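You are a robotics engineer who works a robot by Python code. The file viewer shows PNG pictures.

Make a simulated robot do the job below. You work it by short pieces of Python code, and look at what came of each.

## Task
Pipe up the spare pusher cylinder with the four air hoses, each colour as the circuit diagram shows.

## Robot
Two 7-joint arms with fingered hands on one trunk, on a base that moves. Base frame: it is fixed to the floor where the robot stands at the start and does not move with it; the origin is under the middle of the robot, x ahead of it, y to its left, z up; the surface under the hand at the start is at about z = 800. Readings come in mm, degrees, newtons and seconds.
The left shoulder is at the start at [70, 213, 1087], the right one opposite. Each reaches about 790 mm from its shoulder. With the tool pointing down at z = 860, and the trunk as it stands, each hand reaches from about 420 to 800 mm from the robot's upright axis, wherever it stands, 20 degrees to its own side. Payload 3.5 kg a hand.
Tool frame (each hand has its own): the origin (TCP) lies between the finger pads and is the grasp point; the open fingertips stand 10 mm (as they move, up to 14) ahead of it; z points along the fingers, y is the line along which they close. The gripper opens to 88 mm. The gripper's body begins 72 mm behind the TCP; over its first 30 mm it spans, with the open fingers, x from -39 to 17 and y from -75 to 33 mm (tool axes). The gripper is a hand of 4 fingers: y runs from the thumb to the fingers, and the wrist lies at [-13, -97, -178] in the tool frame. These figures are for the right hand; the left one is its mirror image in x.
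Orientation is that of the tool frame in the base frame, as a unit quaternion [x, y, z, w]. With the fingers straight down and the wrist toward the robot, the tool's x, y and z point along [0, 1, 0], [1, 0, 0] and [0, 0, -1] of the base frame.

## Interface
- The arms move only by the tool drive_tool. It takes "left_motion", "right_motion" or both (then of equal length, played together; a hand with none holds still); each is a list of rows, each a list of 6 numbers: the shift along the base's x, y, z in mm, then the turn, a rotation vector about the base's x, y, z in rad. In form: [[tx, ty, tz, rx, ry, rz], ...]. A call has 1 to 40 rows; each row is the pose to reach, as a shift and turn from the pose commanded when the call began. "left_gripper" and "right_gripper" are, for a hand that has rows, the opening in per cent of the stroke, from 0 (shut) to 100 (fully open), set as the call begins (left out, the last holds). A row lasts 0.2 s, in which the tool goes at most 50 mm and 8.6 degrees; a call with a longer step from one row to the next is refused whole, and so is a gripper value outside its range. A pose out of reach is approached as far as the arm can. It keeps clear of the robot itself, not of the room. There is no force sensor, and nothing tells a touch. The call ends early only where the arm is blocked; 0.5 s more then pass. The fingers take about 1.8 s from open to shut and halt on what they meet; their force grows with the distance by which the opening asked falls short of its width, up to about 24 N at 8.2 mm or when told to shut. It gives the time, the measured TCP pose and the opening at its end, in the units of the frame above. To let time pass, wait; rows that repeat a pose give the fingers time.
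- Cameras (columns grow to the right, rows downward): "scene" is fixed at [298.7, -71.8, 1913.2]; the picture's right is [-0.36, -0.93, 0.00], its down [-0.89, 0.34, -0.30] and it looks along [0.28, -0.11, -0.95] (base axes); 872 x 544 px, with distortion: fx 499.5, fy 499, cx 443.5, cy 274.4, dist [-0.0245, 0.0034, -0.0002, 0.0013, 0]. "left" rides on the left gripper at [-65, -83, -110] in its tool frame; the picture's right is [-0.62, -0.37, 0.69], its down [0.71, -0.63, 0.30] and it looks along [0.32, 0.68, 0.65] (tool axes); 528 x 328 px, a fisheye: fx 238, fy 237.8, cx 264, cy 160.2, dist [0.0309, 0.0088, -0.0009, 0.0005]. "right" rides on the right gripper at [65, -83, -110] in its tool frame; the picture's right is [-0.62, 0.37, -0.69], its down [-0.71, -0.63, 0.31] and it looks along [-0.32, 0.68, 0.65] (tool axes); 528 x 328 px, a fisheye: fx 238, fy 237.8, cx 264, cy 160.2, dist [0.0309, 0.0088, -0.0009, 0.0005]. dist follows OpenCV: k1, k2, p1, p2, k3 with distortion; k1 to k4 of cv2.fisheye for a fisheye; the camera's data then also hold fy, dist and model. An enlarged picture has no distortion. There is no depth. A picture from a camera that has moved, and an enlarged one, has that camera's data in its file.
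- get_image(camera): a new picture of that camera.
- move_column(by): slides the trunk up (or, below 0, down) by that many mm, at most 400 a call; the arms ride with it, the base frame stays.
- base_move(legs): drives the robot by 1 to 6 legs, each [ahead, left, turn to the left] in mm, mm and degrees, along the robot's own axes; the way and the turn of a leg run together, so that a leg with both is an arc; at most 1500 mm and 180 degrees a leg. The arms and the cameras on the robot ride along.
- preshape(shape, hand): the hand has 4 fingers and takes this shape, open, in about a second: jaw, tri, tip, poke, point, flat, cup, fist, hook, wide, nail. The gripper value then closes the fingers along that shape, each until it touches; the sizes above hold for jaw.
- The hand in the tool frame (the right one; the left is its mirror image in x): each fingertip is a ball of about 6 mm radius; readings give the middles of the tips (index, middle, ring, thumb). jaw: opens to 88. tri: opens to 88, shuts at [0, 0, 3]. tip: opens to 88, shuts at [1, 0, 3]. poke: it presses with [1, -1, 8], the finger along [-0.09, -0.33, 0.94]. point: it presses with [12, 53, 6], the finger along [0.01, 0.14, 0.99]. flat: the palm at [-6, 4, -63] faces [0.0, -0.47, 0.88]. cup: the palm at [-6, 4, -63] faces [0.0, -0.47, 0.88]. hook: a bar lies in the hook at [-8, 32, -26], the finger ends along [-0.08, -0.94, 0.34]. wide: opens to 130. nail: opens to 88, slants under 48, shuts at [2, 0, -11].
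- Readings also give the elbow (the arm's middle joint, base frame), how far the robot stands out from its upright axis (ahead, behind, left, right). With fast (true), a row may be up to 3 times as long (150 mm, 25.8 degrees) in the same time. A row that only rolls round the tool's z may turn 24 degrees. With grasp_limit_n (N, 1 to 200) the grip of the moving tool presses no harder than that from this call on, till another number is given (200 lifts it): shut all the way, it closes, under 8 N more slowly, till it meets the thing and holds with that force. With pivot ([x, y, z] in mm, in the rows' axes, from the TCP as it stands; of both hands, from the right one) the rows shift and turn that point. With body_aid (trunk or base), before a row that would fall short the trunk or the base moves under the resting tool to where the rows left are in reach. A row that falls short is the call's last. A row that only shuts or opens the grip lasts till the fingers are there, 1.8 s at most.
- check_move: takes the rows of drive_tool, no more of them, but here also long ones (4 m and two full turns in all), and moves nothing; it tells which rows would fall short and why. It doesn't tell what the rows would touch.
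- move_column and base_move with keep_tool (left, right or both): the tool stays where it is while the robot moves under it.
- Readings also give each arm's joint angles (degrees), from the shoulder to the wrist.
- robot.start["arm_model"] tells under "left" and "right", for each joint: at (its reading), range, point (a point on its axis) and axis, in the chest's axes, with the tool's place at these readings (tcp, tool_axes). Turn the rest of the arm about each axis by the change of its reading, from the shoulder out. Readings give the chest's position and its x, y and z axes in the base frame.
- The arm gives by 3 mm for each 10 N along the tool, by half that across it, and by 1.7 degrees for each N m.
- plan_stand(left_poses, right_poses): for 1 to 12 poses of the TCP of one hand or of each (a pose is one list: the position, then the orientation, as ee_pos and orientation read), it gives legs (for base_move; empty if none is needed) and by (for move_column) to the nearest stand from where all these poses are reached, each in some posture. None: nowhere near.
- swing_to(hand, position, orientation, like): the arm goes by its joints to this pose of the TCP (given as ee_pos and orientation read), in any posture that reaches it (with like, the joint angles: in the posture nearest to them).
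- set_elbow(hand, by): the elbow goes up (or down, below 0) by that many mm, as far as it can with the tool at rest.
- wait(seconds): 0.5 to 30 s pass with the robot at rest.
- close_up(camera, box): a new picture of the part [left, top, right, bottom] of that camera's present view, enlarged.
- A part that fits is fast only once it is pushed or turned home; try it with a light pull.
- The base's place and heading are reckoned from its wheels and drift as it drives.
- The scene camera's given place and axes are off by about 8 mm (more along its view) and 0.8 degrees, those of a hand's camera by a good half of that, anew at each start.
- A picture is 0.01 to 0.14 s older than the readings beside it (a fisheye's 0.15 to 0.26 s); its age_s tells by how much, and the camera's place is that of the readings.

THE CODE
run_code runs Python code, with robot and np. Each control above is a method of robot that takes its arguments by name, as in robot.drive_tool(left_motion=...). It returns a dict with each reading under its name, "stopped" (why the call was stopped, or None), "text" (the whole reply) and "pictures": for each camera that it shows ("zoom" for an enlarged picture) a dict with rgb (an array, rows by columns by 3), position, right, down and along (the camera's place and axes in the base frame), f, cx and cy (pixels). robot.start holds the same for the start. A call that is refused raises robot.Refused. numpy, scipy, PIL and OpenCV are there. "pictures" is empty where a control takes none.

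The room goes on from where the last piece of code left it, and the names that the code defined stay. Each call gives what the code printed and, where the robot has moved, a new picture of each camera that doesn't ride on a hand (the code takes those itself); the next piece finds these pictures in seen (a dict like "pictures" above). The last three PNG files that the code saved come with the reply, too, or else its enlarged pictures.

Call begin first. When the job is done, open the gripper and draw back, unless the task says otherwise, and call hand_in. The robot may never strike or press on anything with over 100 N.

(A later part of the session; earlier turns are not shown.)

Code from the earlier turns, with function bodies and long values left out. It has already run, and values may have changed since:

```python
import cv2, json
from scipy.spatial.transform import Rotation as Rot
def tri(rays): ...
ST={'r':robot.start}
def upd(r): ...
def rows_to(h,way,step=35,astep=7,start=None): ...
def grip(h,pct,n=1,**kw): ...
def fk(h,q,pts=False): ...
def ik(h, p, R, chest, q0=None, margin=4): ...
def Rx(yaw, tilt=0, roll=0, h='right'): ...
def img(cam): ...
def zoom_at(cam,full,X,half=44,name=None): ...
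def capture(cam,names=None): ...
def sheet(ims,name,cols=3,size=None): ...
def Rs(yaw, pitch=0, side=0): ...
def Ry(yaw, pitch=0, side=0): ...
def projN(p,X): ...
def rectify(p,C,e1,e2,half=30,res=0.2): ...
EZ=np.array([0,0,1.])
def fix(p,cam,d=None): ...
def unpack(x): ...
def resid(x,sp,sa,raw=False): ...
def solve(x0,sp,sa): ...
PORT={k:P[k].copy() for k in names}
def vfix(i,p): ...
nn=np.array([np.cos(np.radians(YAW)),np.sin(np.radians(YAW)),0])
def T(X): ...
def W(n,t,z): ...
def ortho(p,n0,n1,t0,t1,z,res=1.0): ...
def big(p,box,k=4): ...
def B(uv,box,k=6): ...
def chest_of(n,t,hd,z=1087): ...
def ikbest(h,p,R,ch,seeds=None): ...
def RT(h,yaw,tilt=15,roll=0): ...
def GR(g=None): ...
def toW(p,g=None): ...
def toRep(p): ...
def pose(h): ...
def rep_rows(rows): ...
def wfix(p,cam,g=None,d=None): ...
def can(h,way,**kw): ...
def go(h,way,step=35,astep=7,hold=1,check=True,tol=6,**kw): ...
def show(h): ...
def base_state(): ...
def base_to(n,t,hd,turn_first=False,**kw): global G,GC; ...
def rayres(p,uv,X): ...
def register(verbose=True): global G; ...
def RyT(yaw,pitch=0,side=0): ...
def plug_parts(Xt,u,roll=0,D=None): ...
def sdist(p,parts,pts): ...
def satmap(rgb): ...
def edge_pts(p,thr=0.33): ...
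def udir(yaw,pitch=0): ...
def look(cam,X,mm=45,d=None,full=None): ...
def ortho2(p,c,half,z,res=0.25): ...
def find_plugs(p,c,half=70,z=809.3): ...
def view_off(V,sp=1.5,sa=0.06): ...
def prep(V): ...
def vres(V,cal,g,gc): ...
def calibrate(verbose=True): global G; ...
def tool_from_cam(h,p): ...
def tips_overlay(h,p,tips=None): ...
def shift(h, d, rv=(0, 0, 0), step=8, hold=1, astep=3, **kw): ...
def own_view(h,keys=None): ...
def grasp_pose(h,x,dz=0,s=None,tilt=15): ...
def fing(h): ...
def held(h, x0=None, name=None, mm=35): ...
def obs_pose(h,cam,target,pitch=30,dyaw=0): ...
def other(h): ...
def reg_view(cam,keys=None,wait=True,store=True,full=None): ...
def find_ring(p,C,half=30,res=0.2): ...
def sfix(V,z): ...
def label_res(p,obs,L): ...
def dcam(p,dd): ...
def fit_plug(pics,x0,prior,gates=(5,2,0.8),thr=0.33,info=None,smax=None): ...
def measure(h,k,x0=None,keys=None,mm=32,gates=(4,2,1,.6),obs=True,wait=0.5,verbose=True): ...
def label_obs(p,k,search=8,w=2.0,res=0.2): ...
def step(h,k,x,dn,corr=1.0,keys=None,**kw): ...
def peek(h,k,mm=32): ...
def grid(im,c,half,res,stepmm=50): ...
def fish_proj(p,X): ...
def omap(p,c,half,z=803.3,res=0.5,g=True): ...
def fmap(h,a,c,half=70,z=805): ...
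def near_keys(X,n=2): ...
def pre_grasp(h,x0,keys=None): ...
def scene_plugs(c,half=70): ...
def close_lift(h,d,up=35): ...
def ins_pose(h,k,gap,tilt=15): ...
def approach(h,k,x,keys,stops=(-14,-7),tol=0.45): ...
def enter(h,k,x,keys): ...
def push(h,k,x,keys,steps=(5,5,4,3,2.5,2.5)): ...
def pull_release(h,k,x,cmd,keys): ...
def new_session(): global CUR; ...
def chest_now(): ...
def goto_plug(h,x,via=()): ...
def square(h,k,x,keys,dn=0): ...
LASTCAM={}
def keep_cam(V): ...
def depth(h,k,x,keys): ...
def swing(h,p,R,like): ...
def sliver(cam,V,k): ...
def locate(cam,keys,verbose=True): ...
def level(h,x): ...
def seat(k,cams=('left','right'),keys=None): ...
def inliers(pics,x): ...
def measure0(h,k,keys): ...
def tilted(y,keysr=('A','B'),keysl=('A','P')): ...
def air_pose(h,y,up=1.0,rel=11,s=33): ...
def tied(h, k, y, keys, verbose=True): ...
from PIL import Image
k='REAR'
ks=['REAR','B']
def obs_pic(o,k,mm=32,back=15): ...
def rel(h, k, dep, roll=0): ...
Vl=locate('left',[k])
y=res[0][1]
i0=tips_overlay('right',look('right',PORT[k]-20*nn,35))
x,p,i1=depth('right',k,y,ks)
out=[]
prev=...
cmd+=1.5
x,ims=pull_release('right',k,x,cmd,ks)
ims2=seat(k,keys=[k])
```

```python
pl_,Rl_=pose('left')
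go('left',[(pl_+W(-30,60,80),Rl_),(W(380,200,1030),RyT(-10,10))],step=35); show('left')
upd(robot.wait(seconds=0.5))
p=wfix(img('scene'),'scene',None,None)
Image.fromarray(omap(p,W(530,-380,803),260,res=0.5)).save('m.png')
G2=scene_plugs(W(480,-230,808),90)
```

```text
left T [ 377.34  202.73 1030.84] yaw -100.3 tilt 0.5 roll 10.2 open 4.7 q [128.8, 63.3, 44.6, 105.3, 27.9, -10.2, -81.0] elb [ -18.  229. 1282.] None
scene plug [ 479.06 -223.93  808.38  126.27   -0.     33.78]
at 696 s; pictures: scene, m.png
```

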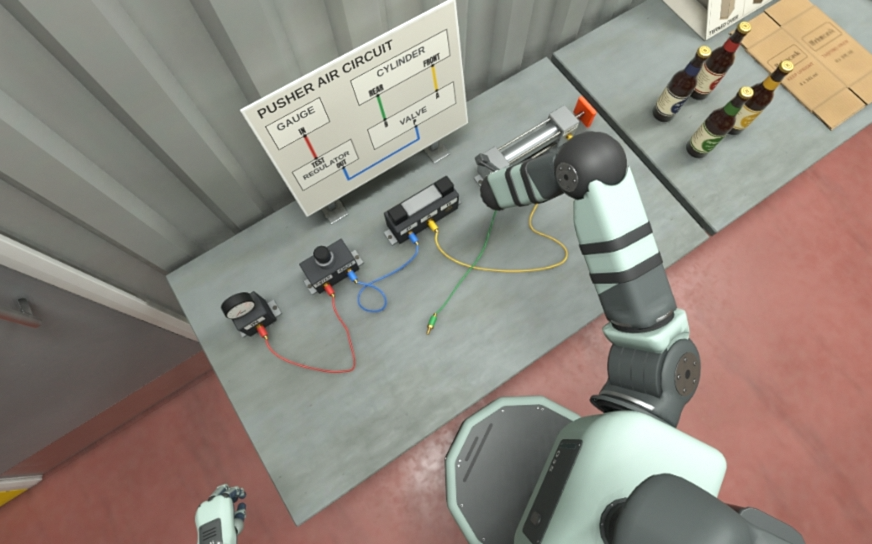

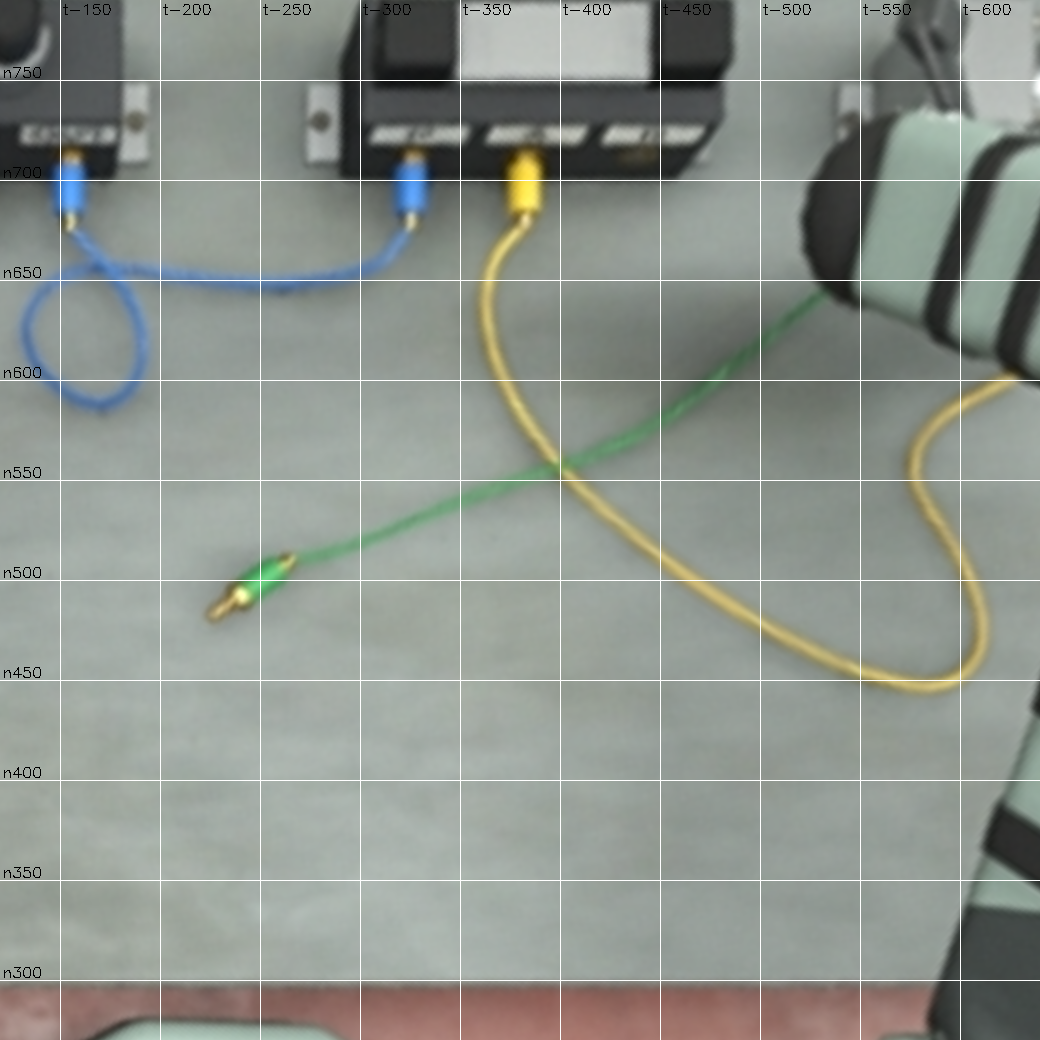

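```python
x=G2[0]
via=[(W(560,-480,950),RT('right',20,15)),(W(520,-330,930),RT('right',90,15))]
way=via+[grasp_pose('right',x,70),grasp_pose('right',x,0,tilt=11),grasp_pose('right',x,50,tilt=11),(W(440,-330,870),RT('right',80,11)),(W(440,-395,870),RT('right',30,11)),(W(530,-410,865),RT('right',0,11)),ins_pose('right','B',25,12),ins_pose('right','B',-25,12)]
r_=can('right',way,step=120,astep=20); print(r_)
if 'every row' in r_:
    go('right',via,step=35); show('right')
    x,d,ims=goto_plug('right',x); show('right'); sheet(ims,'s.png',2)
```

```text
right hand would fall short: row 13, 14, 15 (row 13: joint 4 at its end (1 is at the shoulder); short by 12.0 mm and 5.0 degrees; another posture of the arm reaches the last pose; with body_aid the robot looks for a place from which the rows are in reach)
at 696 s; pictures: scene
```

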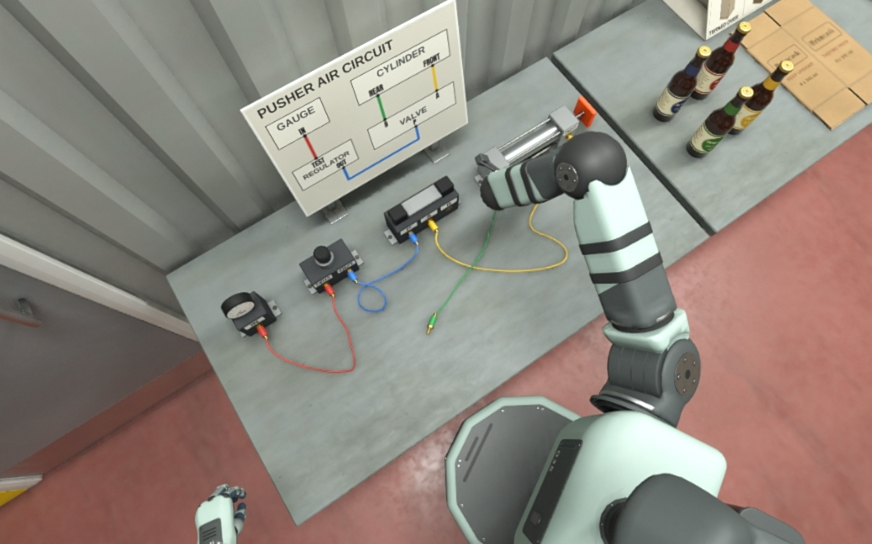

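```python
carry=[(W(495,-270,860),RT('right',80,11)),(W(460,-320,860),RT('right',30,11)),(W(450,-385,860),RT('right',5,11)),(W(530,-408,860),RT('right',0,11))]
way=via+[grasp_pose('right',x,70),grasp_pose('right',x,0,tilt=11),grasp_pose('right',x,50,tilt=11)]+carry+[ins_pose('right','B',25,14),ins_pose('right','B',-25,14)]
r_=can('right',way,step=120,astep=20); print(r_)
if 'every row' in r_:
    go('right',via,step=35); show('right')
    x,d,ims=goto_plug('right',x); show('right'); sheet(ims,'s.png',2)
```

```text
every row is in reach
right T [ 519.92 -327.9   930.24] yaw 90.1 tilt 14.9 roll 0.0 open 24.1 q [141.2, 41.9, 3.7, 138.9, 21.7, 41.7, 4.1] elb [ 422. -527. 1353.] None
right T [ 499.53 -249.84  835.94] yaw 126.2 tilt 15.0 roll -0.3 open 24.1 q [112.3, 43.4, 13.6, 120.8, -9.2, 28.7, -47.3] elb [ 468. -508. 1259.] None
  right rings [] labels [('OUT', 24)] off [-3.08 -0.58  0.07] chi 5.8
plug [ 478.07 -223.52  808.54  125.46   -0.18   51.34] tool [ 497.94 -249.48  835.71] shift [ -0.72  -0.92 -23.31] turn [ 0.21 -0.26 -0.72]
  right rings [] labels [('OUT', 24)] off [-1.97 -0.91  0.99] chi 3.8
plug [ 478.1  -223.28  808.39  125.64    0.19   49.76] tool [ 497.12 -249.94  816.48] shift [ 0.21 -0.16 -4.08] turn [-0.14 -0.12 -0.05]
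right T [ 498.4  -251.52  816.84] yaw 125.6 tilt 15.2 roll -0.1 open 24.1 q [107.4, 43.0, 14.3, 118.3, -12.6, 29.8, -49.2] elb [ 469. -501. 1244.] None
at 705 s; pictures: scene, s.png
```

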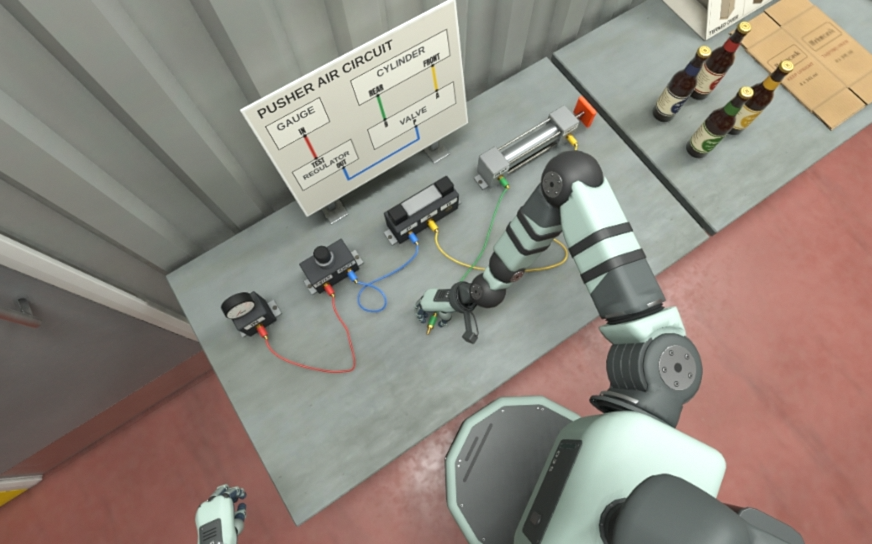

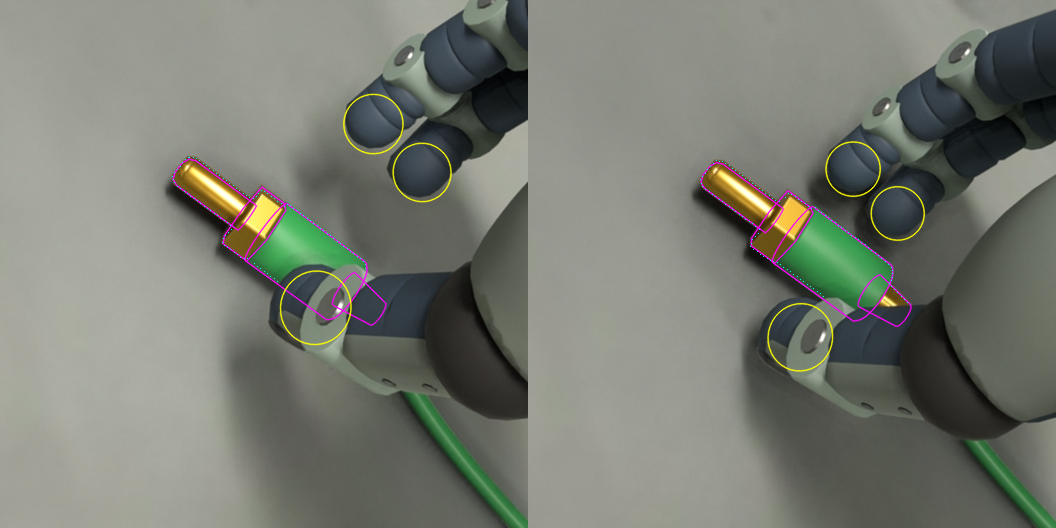

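```python
rv=(RT('right',125.6,12)*pose('right')[1].inv()).as_rotvec(); print(np.degrees(T(rv)))
shift('right',[d[0],d[1],0],rv,step=3,astep=2.5)
x,d,rv,im=pre_grasp('right',x)
ims=close_lift('right',d+[0,0,-0.8],up=45); show('right'); sheet([im]+ims,'s.png',3)
```

```text
[-2.52 -1.9  -0.05]
  right rings [] labels [('OUT', 24)] off [-1.93  0.68  1.07] chi 3.5
plug [ 478.27 -223.26  808.26  125.88    0.58   49.48] tool [ 496.64 -250.82  816.49] shift [ 0.97  0.82 -4.09] turn [2.31 1.96 0.39]
710.1 7.6 [[7.9, 10.5, 3.7], [-7.3, 11.9, 3.2], [-20.6, -5.4, -54.2], [0.0, -10.4, 2.8]]
713.2 8.9 [[7.1, 10.1, 4.3], [-8.1, 11.2, 3.7], [-21.1, -2.9, -54.8], [1.3, -10.3, 2.6]]
right T [ 500.8  -250.57  856.64] yaw 125.4 tilt 12.1 roll 0.2 open 8.9 q [116.9, 43.3, 14.5, 124.6, -2.9, 32.0, -44.5] elb [ 463. -509. 1278.] None
at 713 s; pictures: scene, s.png
```

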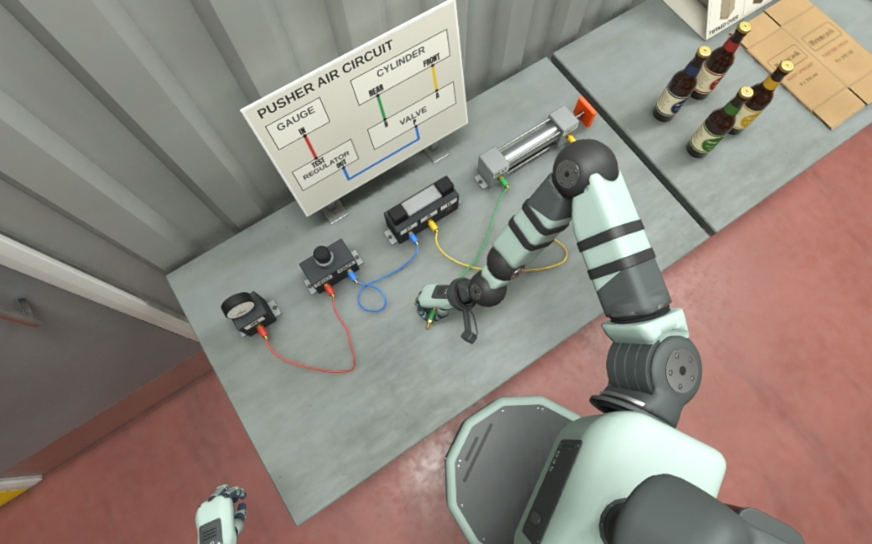

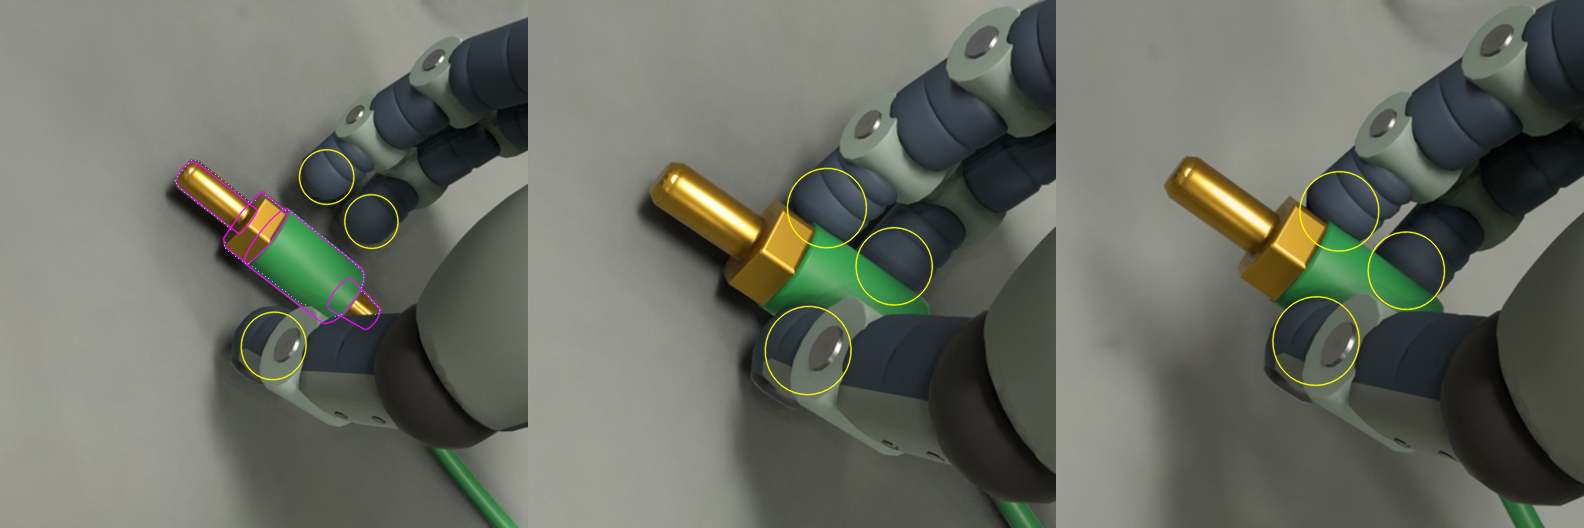

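```python
carry=[(p_,RT('right',yw,12.5)) for (p_,_),yw in zip(carry,(80,30,5,0))]
go('right',carry,step=30,astep=7); show('right'); fing('right')
sheet([cv2.resize(img('right')['rgb'],None,fx=1.6,fy=1.6),tips_overlay('right',held('right'))],'s.png',2)
```

```text
right T [ 529.47 -407.72  861.14] yaw 0.3 tilt 12.7 roll 0.3 open 9.8 q [113.3, 16.5, 20.2, 113.6, 64.0, -3.6, 113.3] elb [ 462. -367. 1289.] None
718.3 9.8 [[6.8, 10.1, 3.3], [-8.5, 11.8, 3.6], [-21.1, -2.9, -54.8], [0.5, -11.3, 2.0]]
at 718 s; pictures: scene, s.png
```

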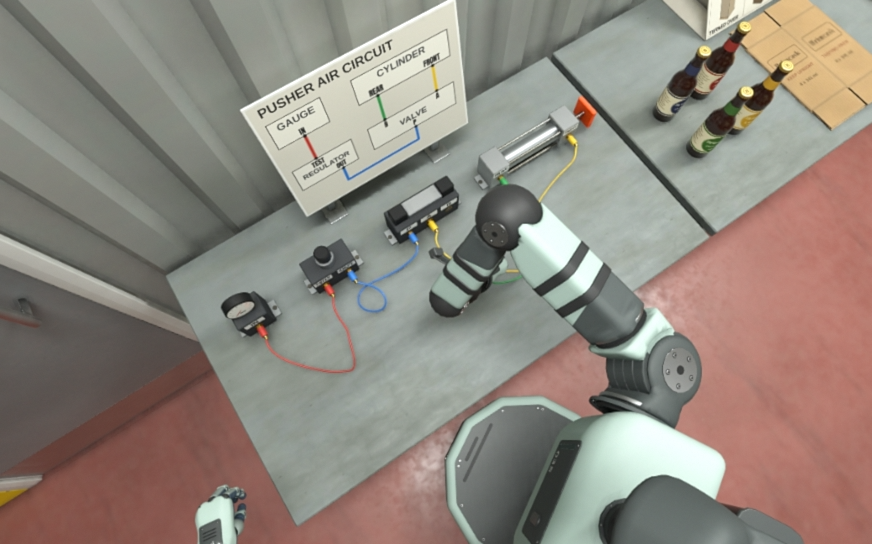

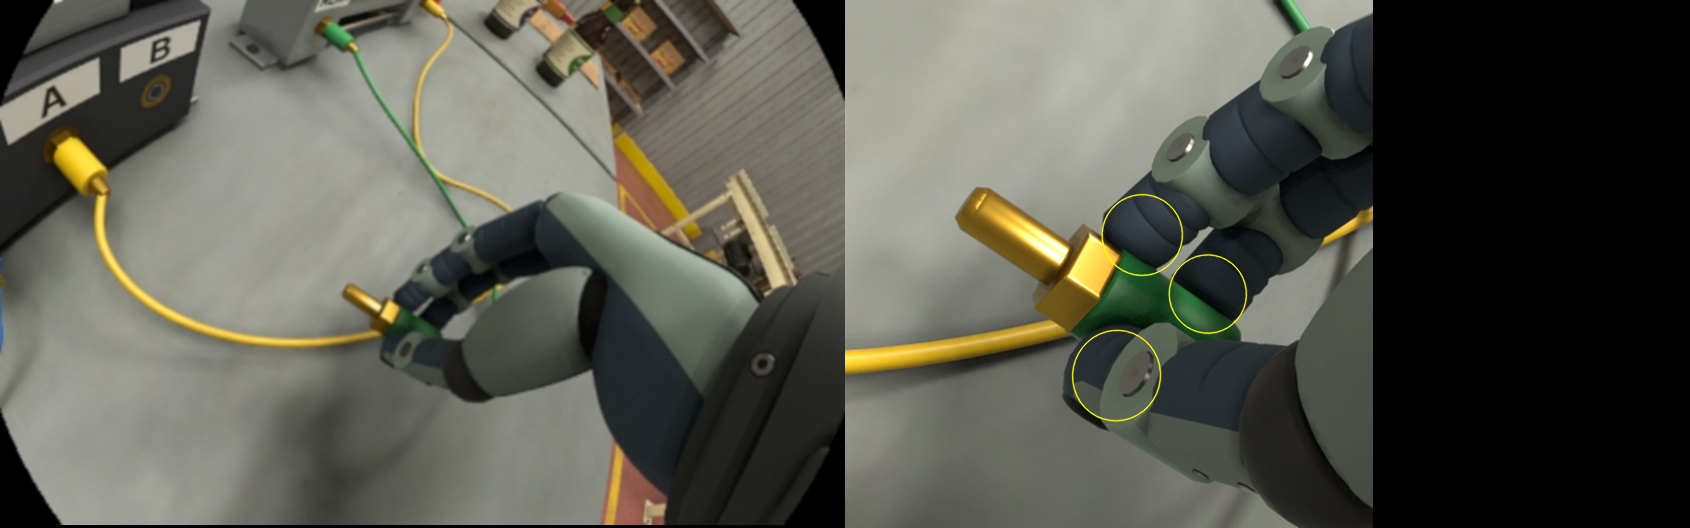

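```python
k='B'; ks=['B','A','P']
ip=ins_pose('right',k,25,tilt=13.5)
go('right',[(ip[0]+W(-25,3,10),ip[1]),ip],step=30); show('right')
op=obs_pose('left',PORT[k]+W(-286,277,90),PORT[k],30,-9)
go('left',[(op[0]+W(-40,120,100),op[1]),op],step=45,astep=8); show('left')
x,pics,ims,Vs=measure0('right',k,ks); fing('right'); sheet(ims,'s.png',2)
```

```text
right T [ 635.62 -431.66  845.24] yaw 0.1 tilt 13.4 roll -0.1 open 9.8 q [107.6, 18.5, 13.0, 87.7, 57.7, -8.9, 92.9] elb [ 469. -380. 1261.] None
left T [ 540.07 -212.47  879.84] yaw -143.0 tilt -0.0 roll 29.7 open 4.7 q [80.3, 4.9, 58.7, 72.8, -9.8, -9.5, -94.9] elb [ 239.   81. 1143.] None
  right rings [] labels [('B', 24)] off [ 1.09 -1.   -1.38] chi 2.7
  left rings ['B'] labels [('B', 24), ('A', 24)] off [ 0.43  0.58 -0.49] chi 14.8
tip-port [-28.73  -0.07  -1.26] sd [0.19 0.26 0.1 ] yaw,pitch [ 2.76 -1.11] tool [ 636.34 -432.26  842.61] in hand [29.64 -3.46  9.79]
[257, 201]
[-28.85   0.09  -1.2 ] [ 2.91 -1.04] [255, 200]
[-28.85   0.09  -1.21] [ 2.9  -1.05] [256, 200]
[-28.85   0.1   -1.2 ] [ 2.92 -1.03] [256, 199]
  right rings [] labels [('B', 24)] off [ 1.09 -0.99 -1.37] chi 2.7
  left rings ['B'] labels [('B', 24), ('A', 24)] off [ 0.43  0.58 -0.5 ] chi 14.7
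tip-port [-28.75  -0.05  -1.24] sd [0.19 0.26 0.1 ] yaw,pitch [ 2.73 -1.09] tool [ 636.31 -432.15  842.75] in hand [29.61 -3.37  9.91]
723.2 9.8 [[6.8, 10.1, 3.3], [-8.5, 11.0, 3.6], [-21.1, -2.9, -54.8], [0.5, -11.3, 2.0]]
at 723 s; pictures: scene, s.png
```

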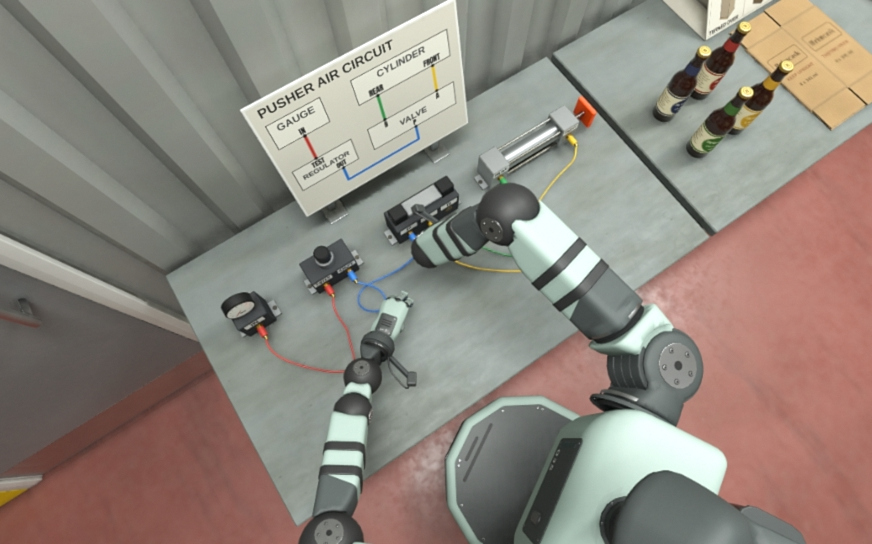

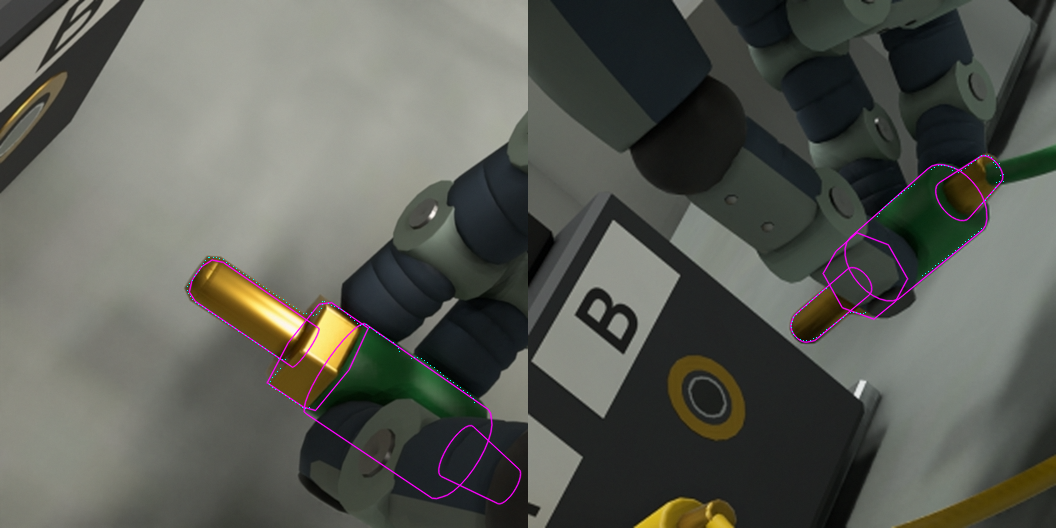

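```python
keep_cam(Vs[1])
def measure2(h,k,x0,keysh,keyso):
    upd(robot.wait(seconds=0.5)); o=other(h)
    Vh=locate(h,keysh); Vo=locate(o,keyso); X=W(*x0[:3])-15*nn
    ph=look(h,X,32,Vh['d'],Vh['full']); po=look(o,X,32,Vo['d'],Vo['full'])
    if not (bool(Vo['obs']) or sum(len(l[2]) for l in Vo['lab'])>=36):
        for a in ('position','right','down','along'): po[a]=LASTCAM[o][a]
    best=None
    for dn in (-1.5,0,1.5):
        x,sd,ims=fit_plug([ph,po],np.r_[x0[:6]]+[dn,-dn*0.7,0,0,0,0],np.array([3,3,3,4,4,60]),gates=(3,2,1,.6),info=Vh['info']*0.5); n=inliers([dcam(ph,x[6:]),po],x)
        if best is None or sum(n)>best[0]: best=(sum(n),x,sd,ims,n)
    _,x,sd,ims,n=best; P,R=tool_from_cam(h,dcam(ph,x[6:]))
    print('tip-port',x[:3]-T(PORT[k]),'sd',sd[:3],'yaw,pitch',x[3:5],n,'tool',T(P)-T(PORT[k]),'in hand',R.inv().apply(W(*x[:3])-P),'open',ST['r'][h+'_opening'])
    return x[:6],ims
h='right'
u=udir(x[3],x[4]); ax=np.cross(u,nn); rv=ax/np.linalg.norm(ax)*np.arcsin(np.linalg.norm(ax))
P,R=pose(h); e=x[:3]-T(PORT[k]); r_=-32*u+3*EZ
d=T(Rot.from_rotvec(rv).apply(r_)-r_)+[8,-e[1],-e[2]]; print(d)
shift(h,d,rv,step=3,astep=1.5,hold=1); x=x.copy(); x[:3]+=[8,-e[1],-e[2]]; x[3:5]=0
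x,ims=measure2(h,k,x,['B','A'],ks); sheet(ims,'s.png',2)
```

```text
[7.9  1.57 0.64]
  right rings ['B'] labels [('B', 21), ('A', 20)] off [-0.33  0.14  0.7 ] chi 23.8
  left rings ['B'] labels [('B', 24), ('A', 24)] off [ 0.01  0.96 -0.27] chi 14.1
tip-port [-20.44   1.46   0.35] sd [0.1  0.15 0.09] yaw,pitch [ 0.26 -0.24] [283, 163] tool [-51.72   0.06   3.49] in hand [29.44 -2.83 10.76] open 9.8
at 725 s; pictures: scene, s.png
```

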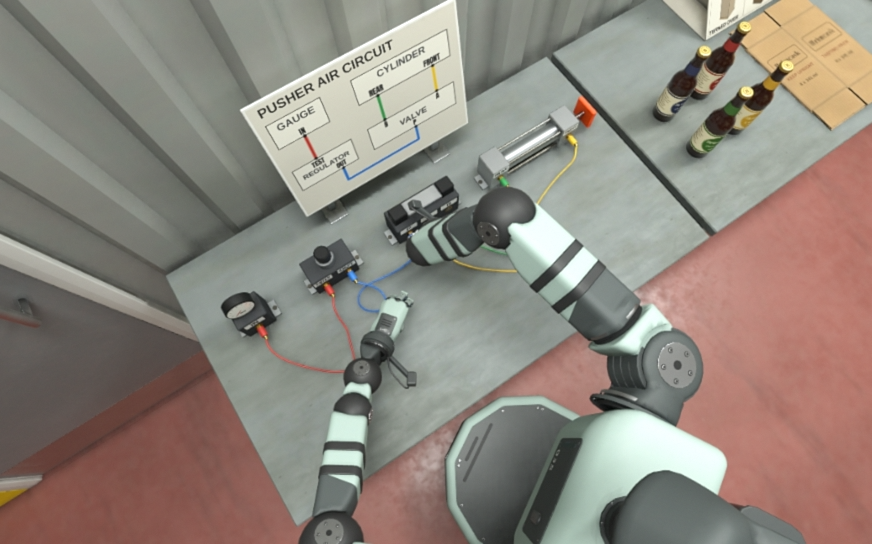

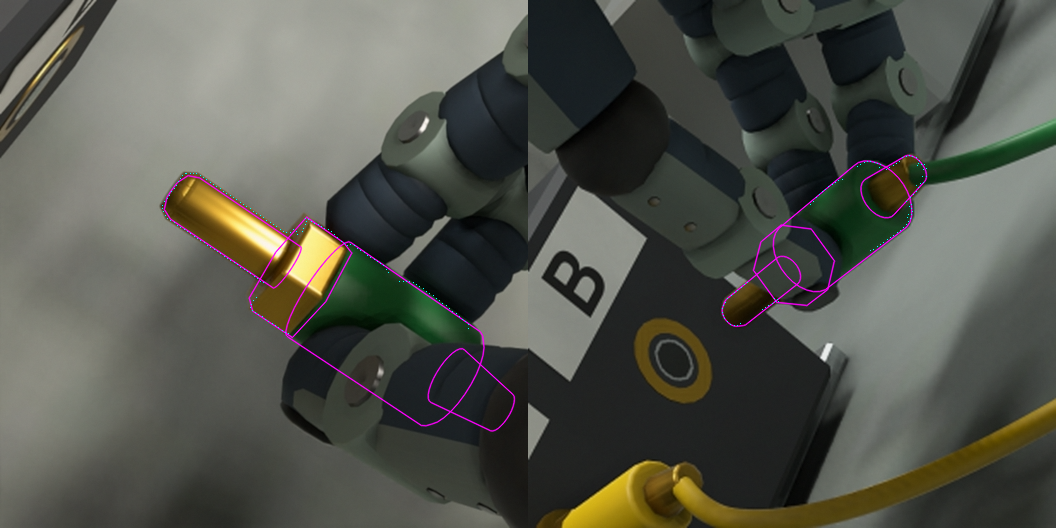

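```python
shift(h,[16.4,-1.46,-0.35],step=3,hold=1); upd(robot.wait(seconds=0.5))
Vo=locate('left',ks); po=look('left',PORT[k]-15*nn,32,Vo['d'],Vo['full'])
for n0 in (-3,-4,-5):
    y_,sd,im=fit_plug([po],np.r_[T(PORT[k])+[n0,0,0],0,0,x[5]],np.array([.05,3,3,1.5,3,60]),gates=(3,2,1,.6)); print(y_[:3]-T(PORT[k]),y_[3:],inliers([po],y_))
show(h); print(T(pose(h)[0])-T(PORT[k])); sheet([im[0],look(h,PORT[k]-15*nn,32)['rgb']],'s.png',2)
```

```text
left rings [] labels [('B', 13), ('A', 24)] off [ 0.03  1.21 -0.25] chi 11.0
[-3.    2.55  1.6 ] [  2.84   1.87 -38.84] [118]
[-4.    3.75  2.07] [  2.77   1.89 -38.84] [113]
[-5.    4.76  2.37] [  2.48   1.72 -32.84] [111]
right T [ 662.22 -429.88  844.64] yaw -2.7 tilt 14.2 roll -0.1 open 9.3 q [103.7, 17.8, 13.8, 77.7, 59.1, -13.0, 90.0] elb [ 475. -372. 1244.] None
[-33.93  -1.24   3.41]
at 727 s; pictures: scene, s.png
```

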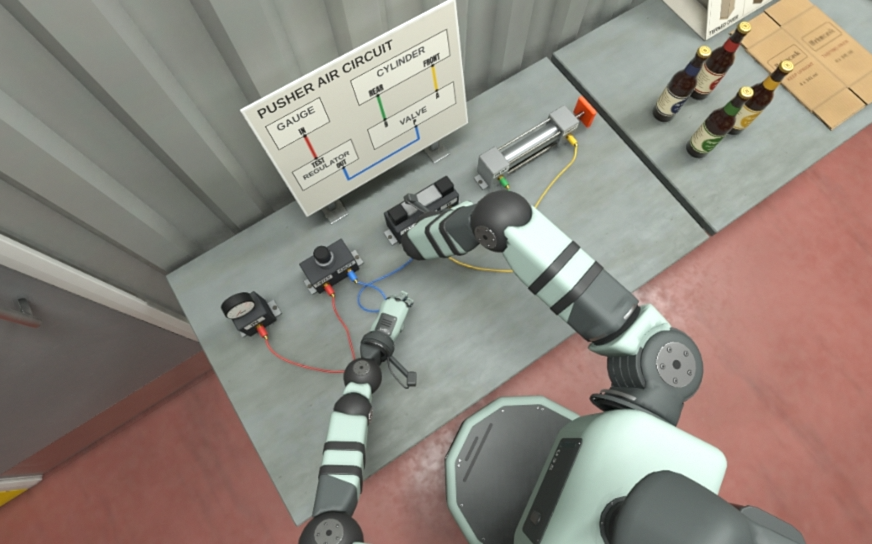

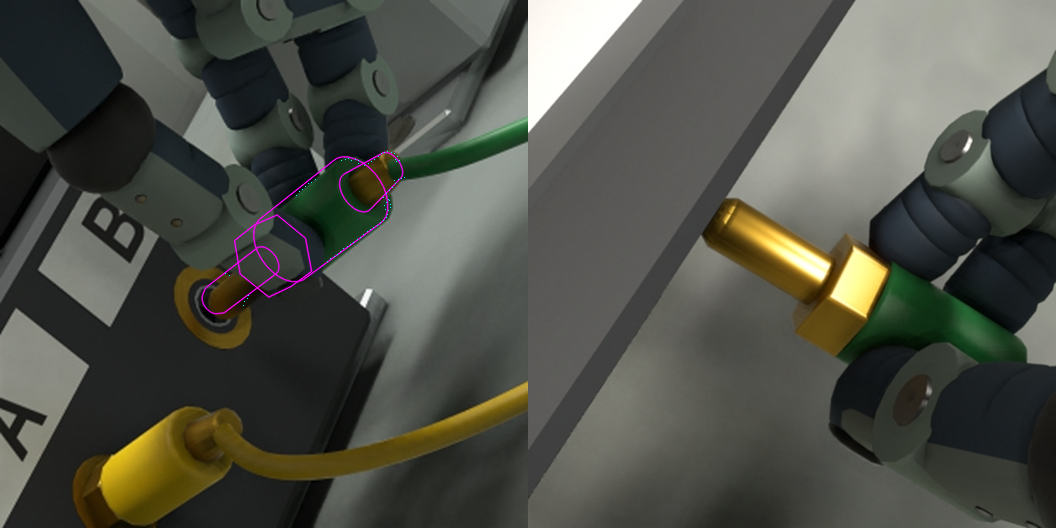

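```python
res=[]
for t0 in (-1,0,1):
  for z0 in (-1,0,1):
    y_,sd,im=fit_plug([po],np.r_[T(PORT[k])+[-3,t0,z0],0,0,x[5]],np.array([.05,2,2,1,2,60]),gates=(1.2,1,.6,.5),thr=0.22); res.append((inliers([po],y_)[0],y_,im[0]))
res.sort(key=lambda r:-r[0])
for r_ in res[:5]: print(r_[0],r_[1][:3]-T(PORT[k]),r_[1][3:])
y_=res[0][1]
big=lambda a:cv2.resize(np.clip(a[200:400,130:330].astype(float)*1.8,0,255).astype(np.uint8),None,fx=3,fy=3,interpolation=cv2.INTER_CUBIC)
sheet([res[0][2],big(po['rgb']),big(res[0][2])],'s.png',3)
```

```text
103 [-3.    0.89 -0.09] [  1.59   0.28 -16.26]
101 [-3.    0.96 -0.19] [  1.69   0.14 -15.62]
101 [-3.    0.96 -0.27] [  1.69   0.02 -15.15]
100 [-3.    0.85 -0.31] [ 1.53 -0.04 44.91]
100 [-3.    0.9  -0.29] [  1.61  -0.01 -15.12]
at 727 s; pictures: s.png
```

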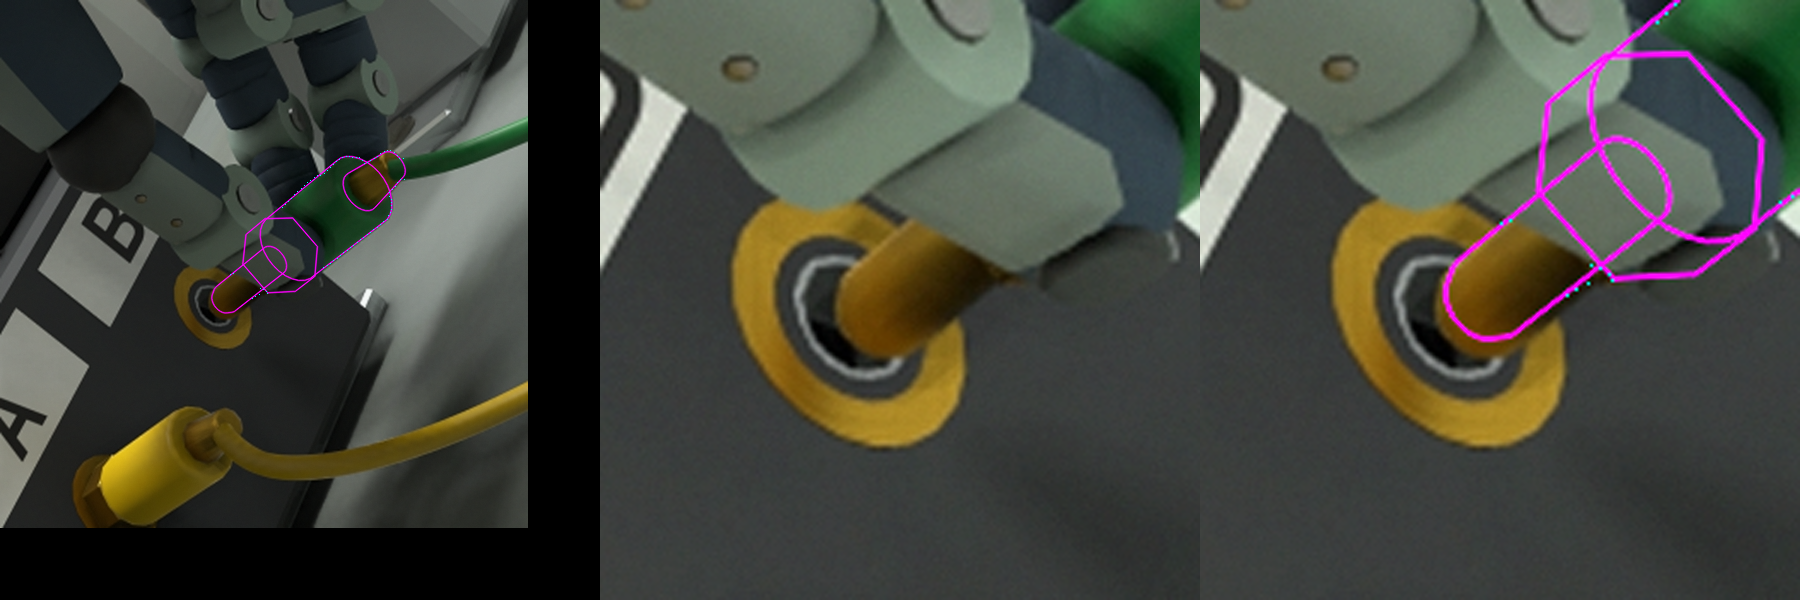

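```python
shift(h,[0.5,-0.9,0.5],step=1.5,hold=1); shift(h,[7.5,0,0],step=2); cmd=5.5; upd(robot.wait(seconds=0.5))
x,p,i0=depth(h,k,np.r_[T(PORT[k])+[4.5,0,0],0,0,x[5]],ks)
sheet([i0,big(p['rgb']),look(h,PORT[k]-15*nn,32)['rgb']],'s.png',3)
```

```text
depth 5.84 +- 0.21 True yaw,pitch [0.01 1.51] tool [-27.53  -2.41   2.91] 7.4 [[8.4, 8.6, 2.8], [-7.1, 12.0, 2.7], [-21.1, -2.9, -54.8], [0.9, -11.3, 2.5]]
at 730 s; pictures: scene, s.png
```

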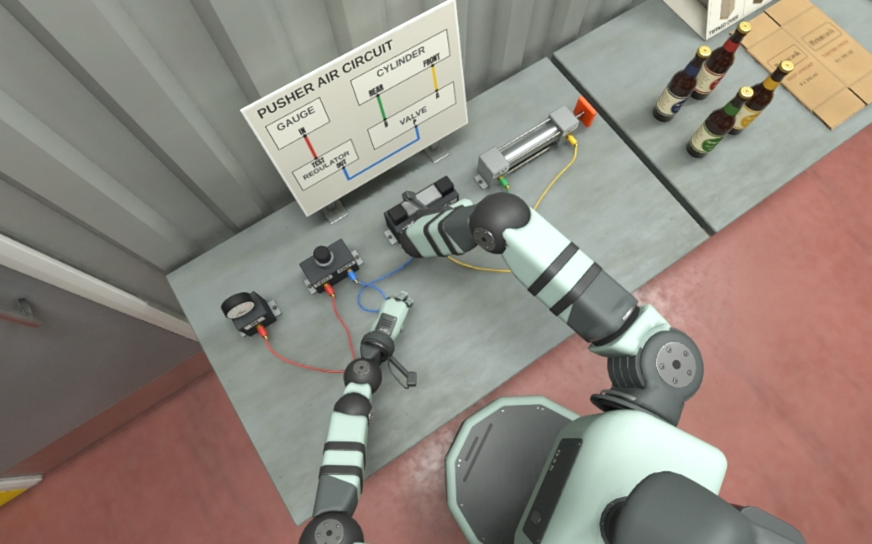

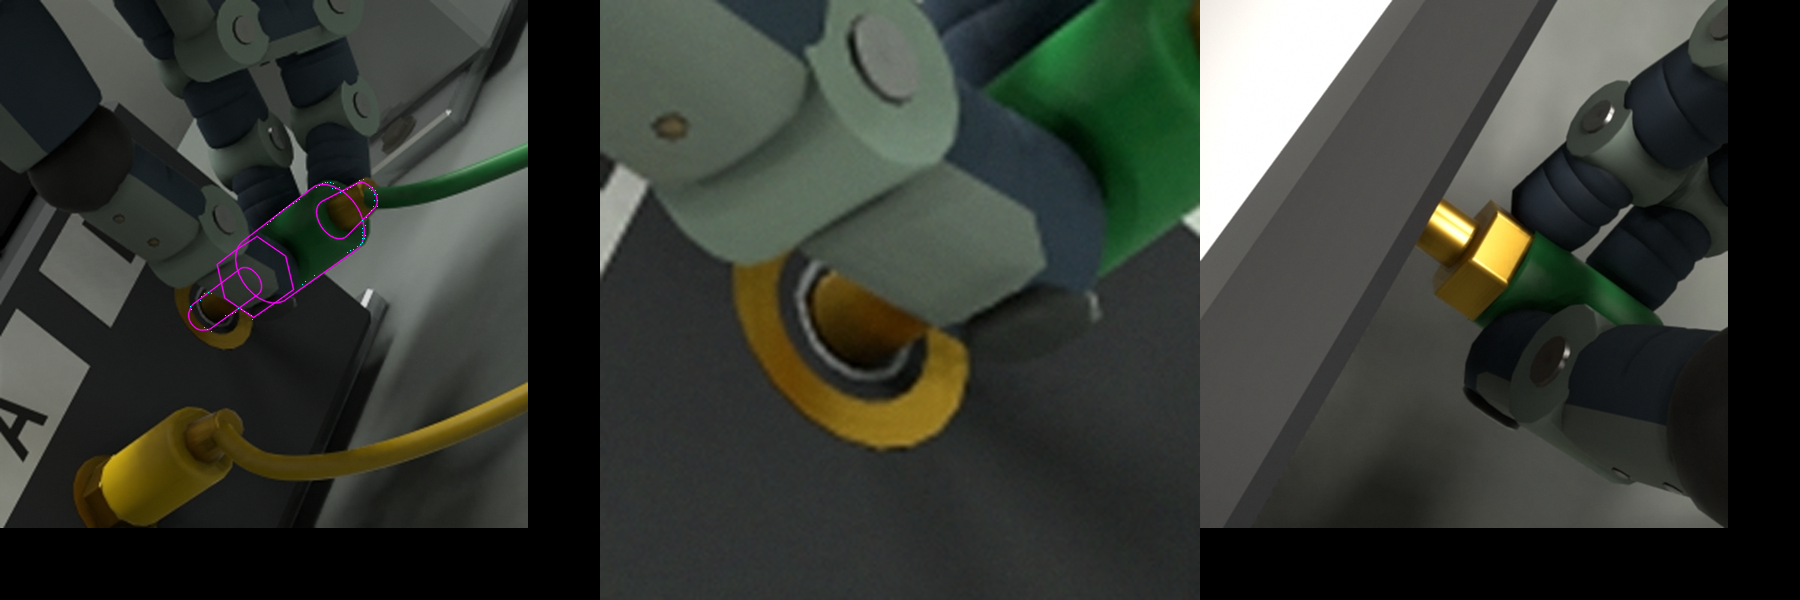

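```python
shift(h,[5,0,0.8],step=1.7); upd(robot.wait(seconds=0.5))
x[0]+=3; x,p,i0=depth(h,k,x,ks)
if x[0]-T(PORT[k])[0]>7.5:
    shift(h,[-1,0,0],step=2); grip(h,28,n=2)
    shift(h,[-2,0,18],step=6,hold=0); shift(h,[-30,0,2],step=10); upd(robot.wait(seconds=0.5))
    Vr=locate('right',['B','A']); Vl=locate('left',ks)
    pr=look('right',PORT[k]-20*nn,35,Vr['d'],Vr['full']); pl=look('left',PORT[k]-20*nn,35,Vl['d'],Vl['full'])
    res=[]
    for dp in (6,9,12):
      for yw in (-3,3):
        y_,sd,ims=fit_plug([pr,pl],np.r_[T(PORT[k])+[dp,0,0],yw,1,0],np.array([4,1,1,4,4,60]),gates=(3,2,1,.6)); n_=inliers([pr,pl],y_)
        res.append((sum(n_),y_,ims,n_))
    res.sort(key=lambda r:-r[0])
    for r_ in res[:3]: print(r_[3],r_[1][:3]-T(PORT[k]),r_[1][3:])
    y=res[0][1]; sheet([i0]+res[0][2],'s.png',3); show('right'); P,R=tool_from_cam('right',pr); print(T(P)-T(PORT[k]),T(pose('right')[0])-T(PORT[k]))
else: sheet([i0],'s.png',1)
```

```text
depth 8.54 +- 0.2 True yaw,pitch [0.15 0.61] tool [-23.14  -2.16   3.01] 7.4 [[8.4, 8.6, 2.8], [-7.1, 12.0, 2.7], [-21.1, -2.9, -54.8], [0.9, -11.3, 2.5]]
  right rings ['B'] labels [('B', 24), ('A', 21)] off [-1.6  -1.26 -0.43] chi 11.4
  left rings [] labels [('B', 24), ('A', 24)] off [-0.08  1.12 -0.26] chi 16.5
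[290, 205] [8.75 0.62 0.76] [ 1.05  2.73 -3.88]
[290, 205] [8.75 0.64 0.76] [ 1.07  2.73 -3.96]
[290, 205] [8.75 0.62 0.75] [ 1.04  2.71 -3.88]
right T [ 639.87 -430.75  865.34] yaw -2.8 tilt 14.3 roll -0.3 open 22.2 q [109.3, 19.3, 14.7, 86.9, 61.1, -10.6, 93.0] elb [ 471. -383. 1271.] None
[-55.11  -1.55  24.53] [-56.29  -2.11  24.11]
at 736 s; pictures: scene, s.png
```

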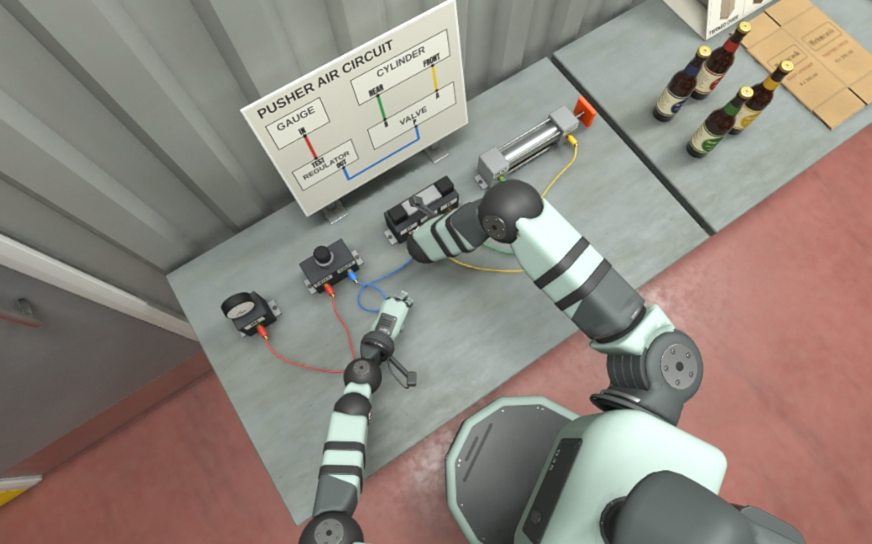

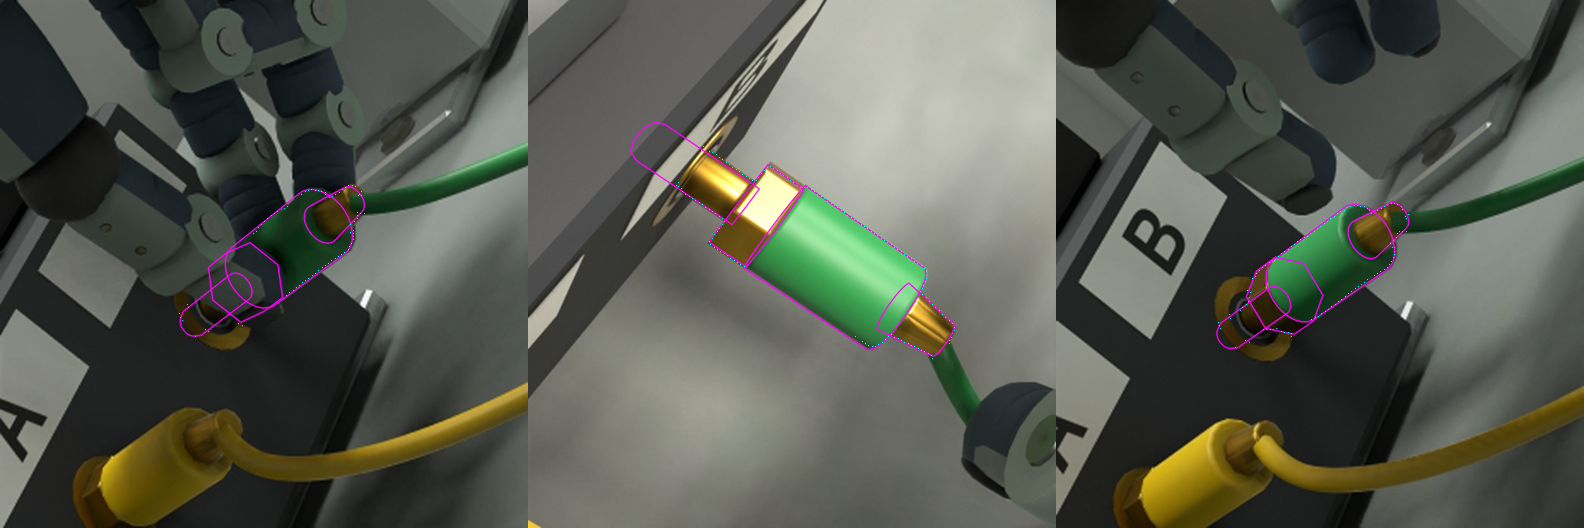

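```python
keep_cam(Vl)
shift('right',[29.6,1.4,-3],np.radians([0,0,3]),step=10); shift('right',[0,0,-20.8],step=5); upd(robot.wait(seconds=0.5)); print(T(pose('right')[0])-T(PORT[k]))
i0=tips_overlay('right',look('right',PORT[k]-20*nn,35))
grip('right',0,n=2,grasp_limit_n=7); upd(robot.wait(seconds=0.5)); fing('right')
x,p,i1=depth('right',k,y,ks)
sheet([i0,tips_overlay('right',look('right',PORT[k]-20*nn,35)),i1],'s.png',3)
```

```text
[-23.55  -0.1    0.51]
741.0 7.8 [[6.6, 11.5, 4.1], [-6.8, 11.7, 3.1], [-20.6, -5.9, -51.8], [0.2, -11.9, 3.5]]
depth 10.06 +- 0.22 True yaw,pitch [0.14 1.83] tool [-23.63  -0.39   0.41] 7.8 [[6.6, 11.5, 4.1], [-6.8, 11.7, 3.1], [-20.6, -5.9, -51.8], [0.2, -11.9, 3.5]]
at 741 s; pictures: scene, s.png
```

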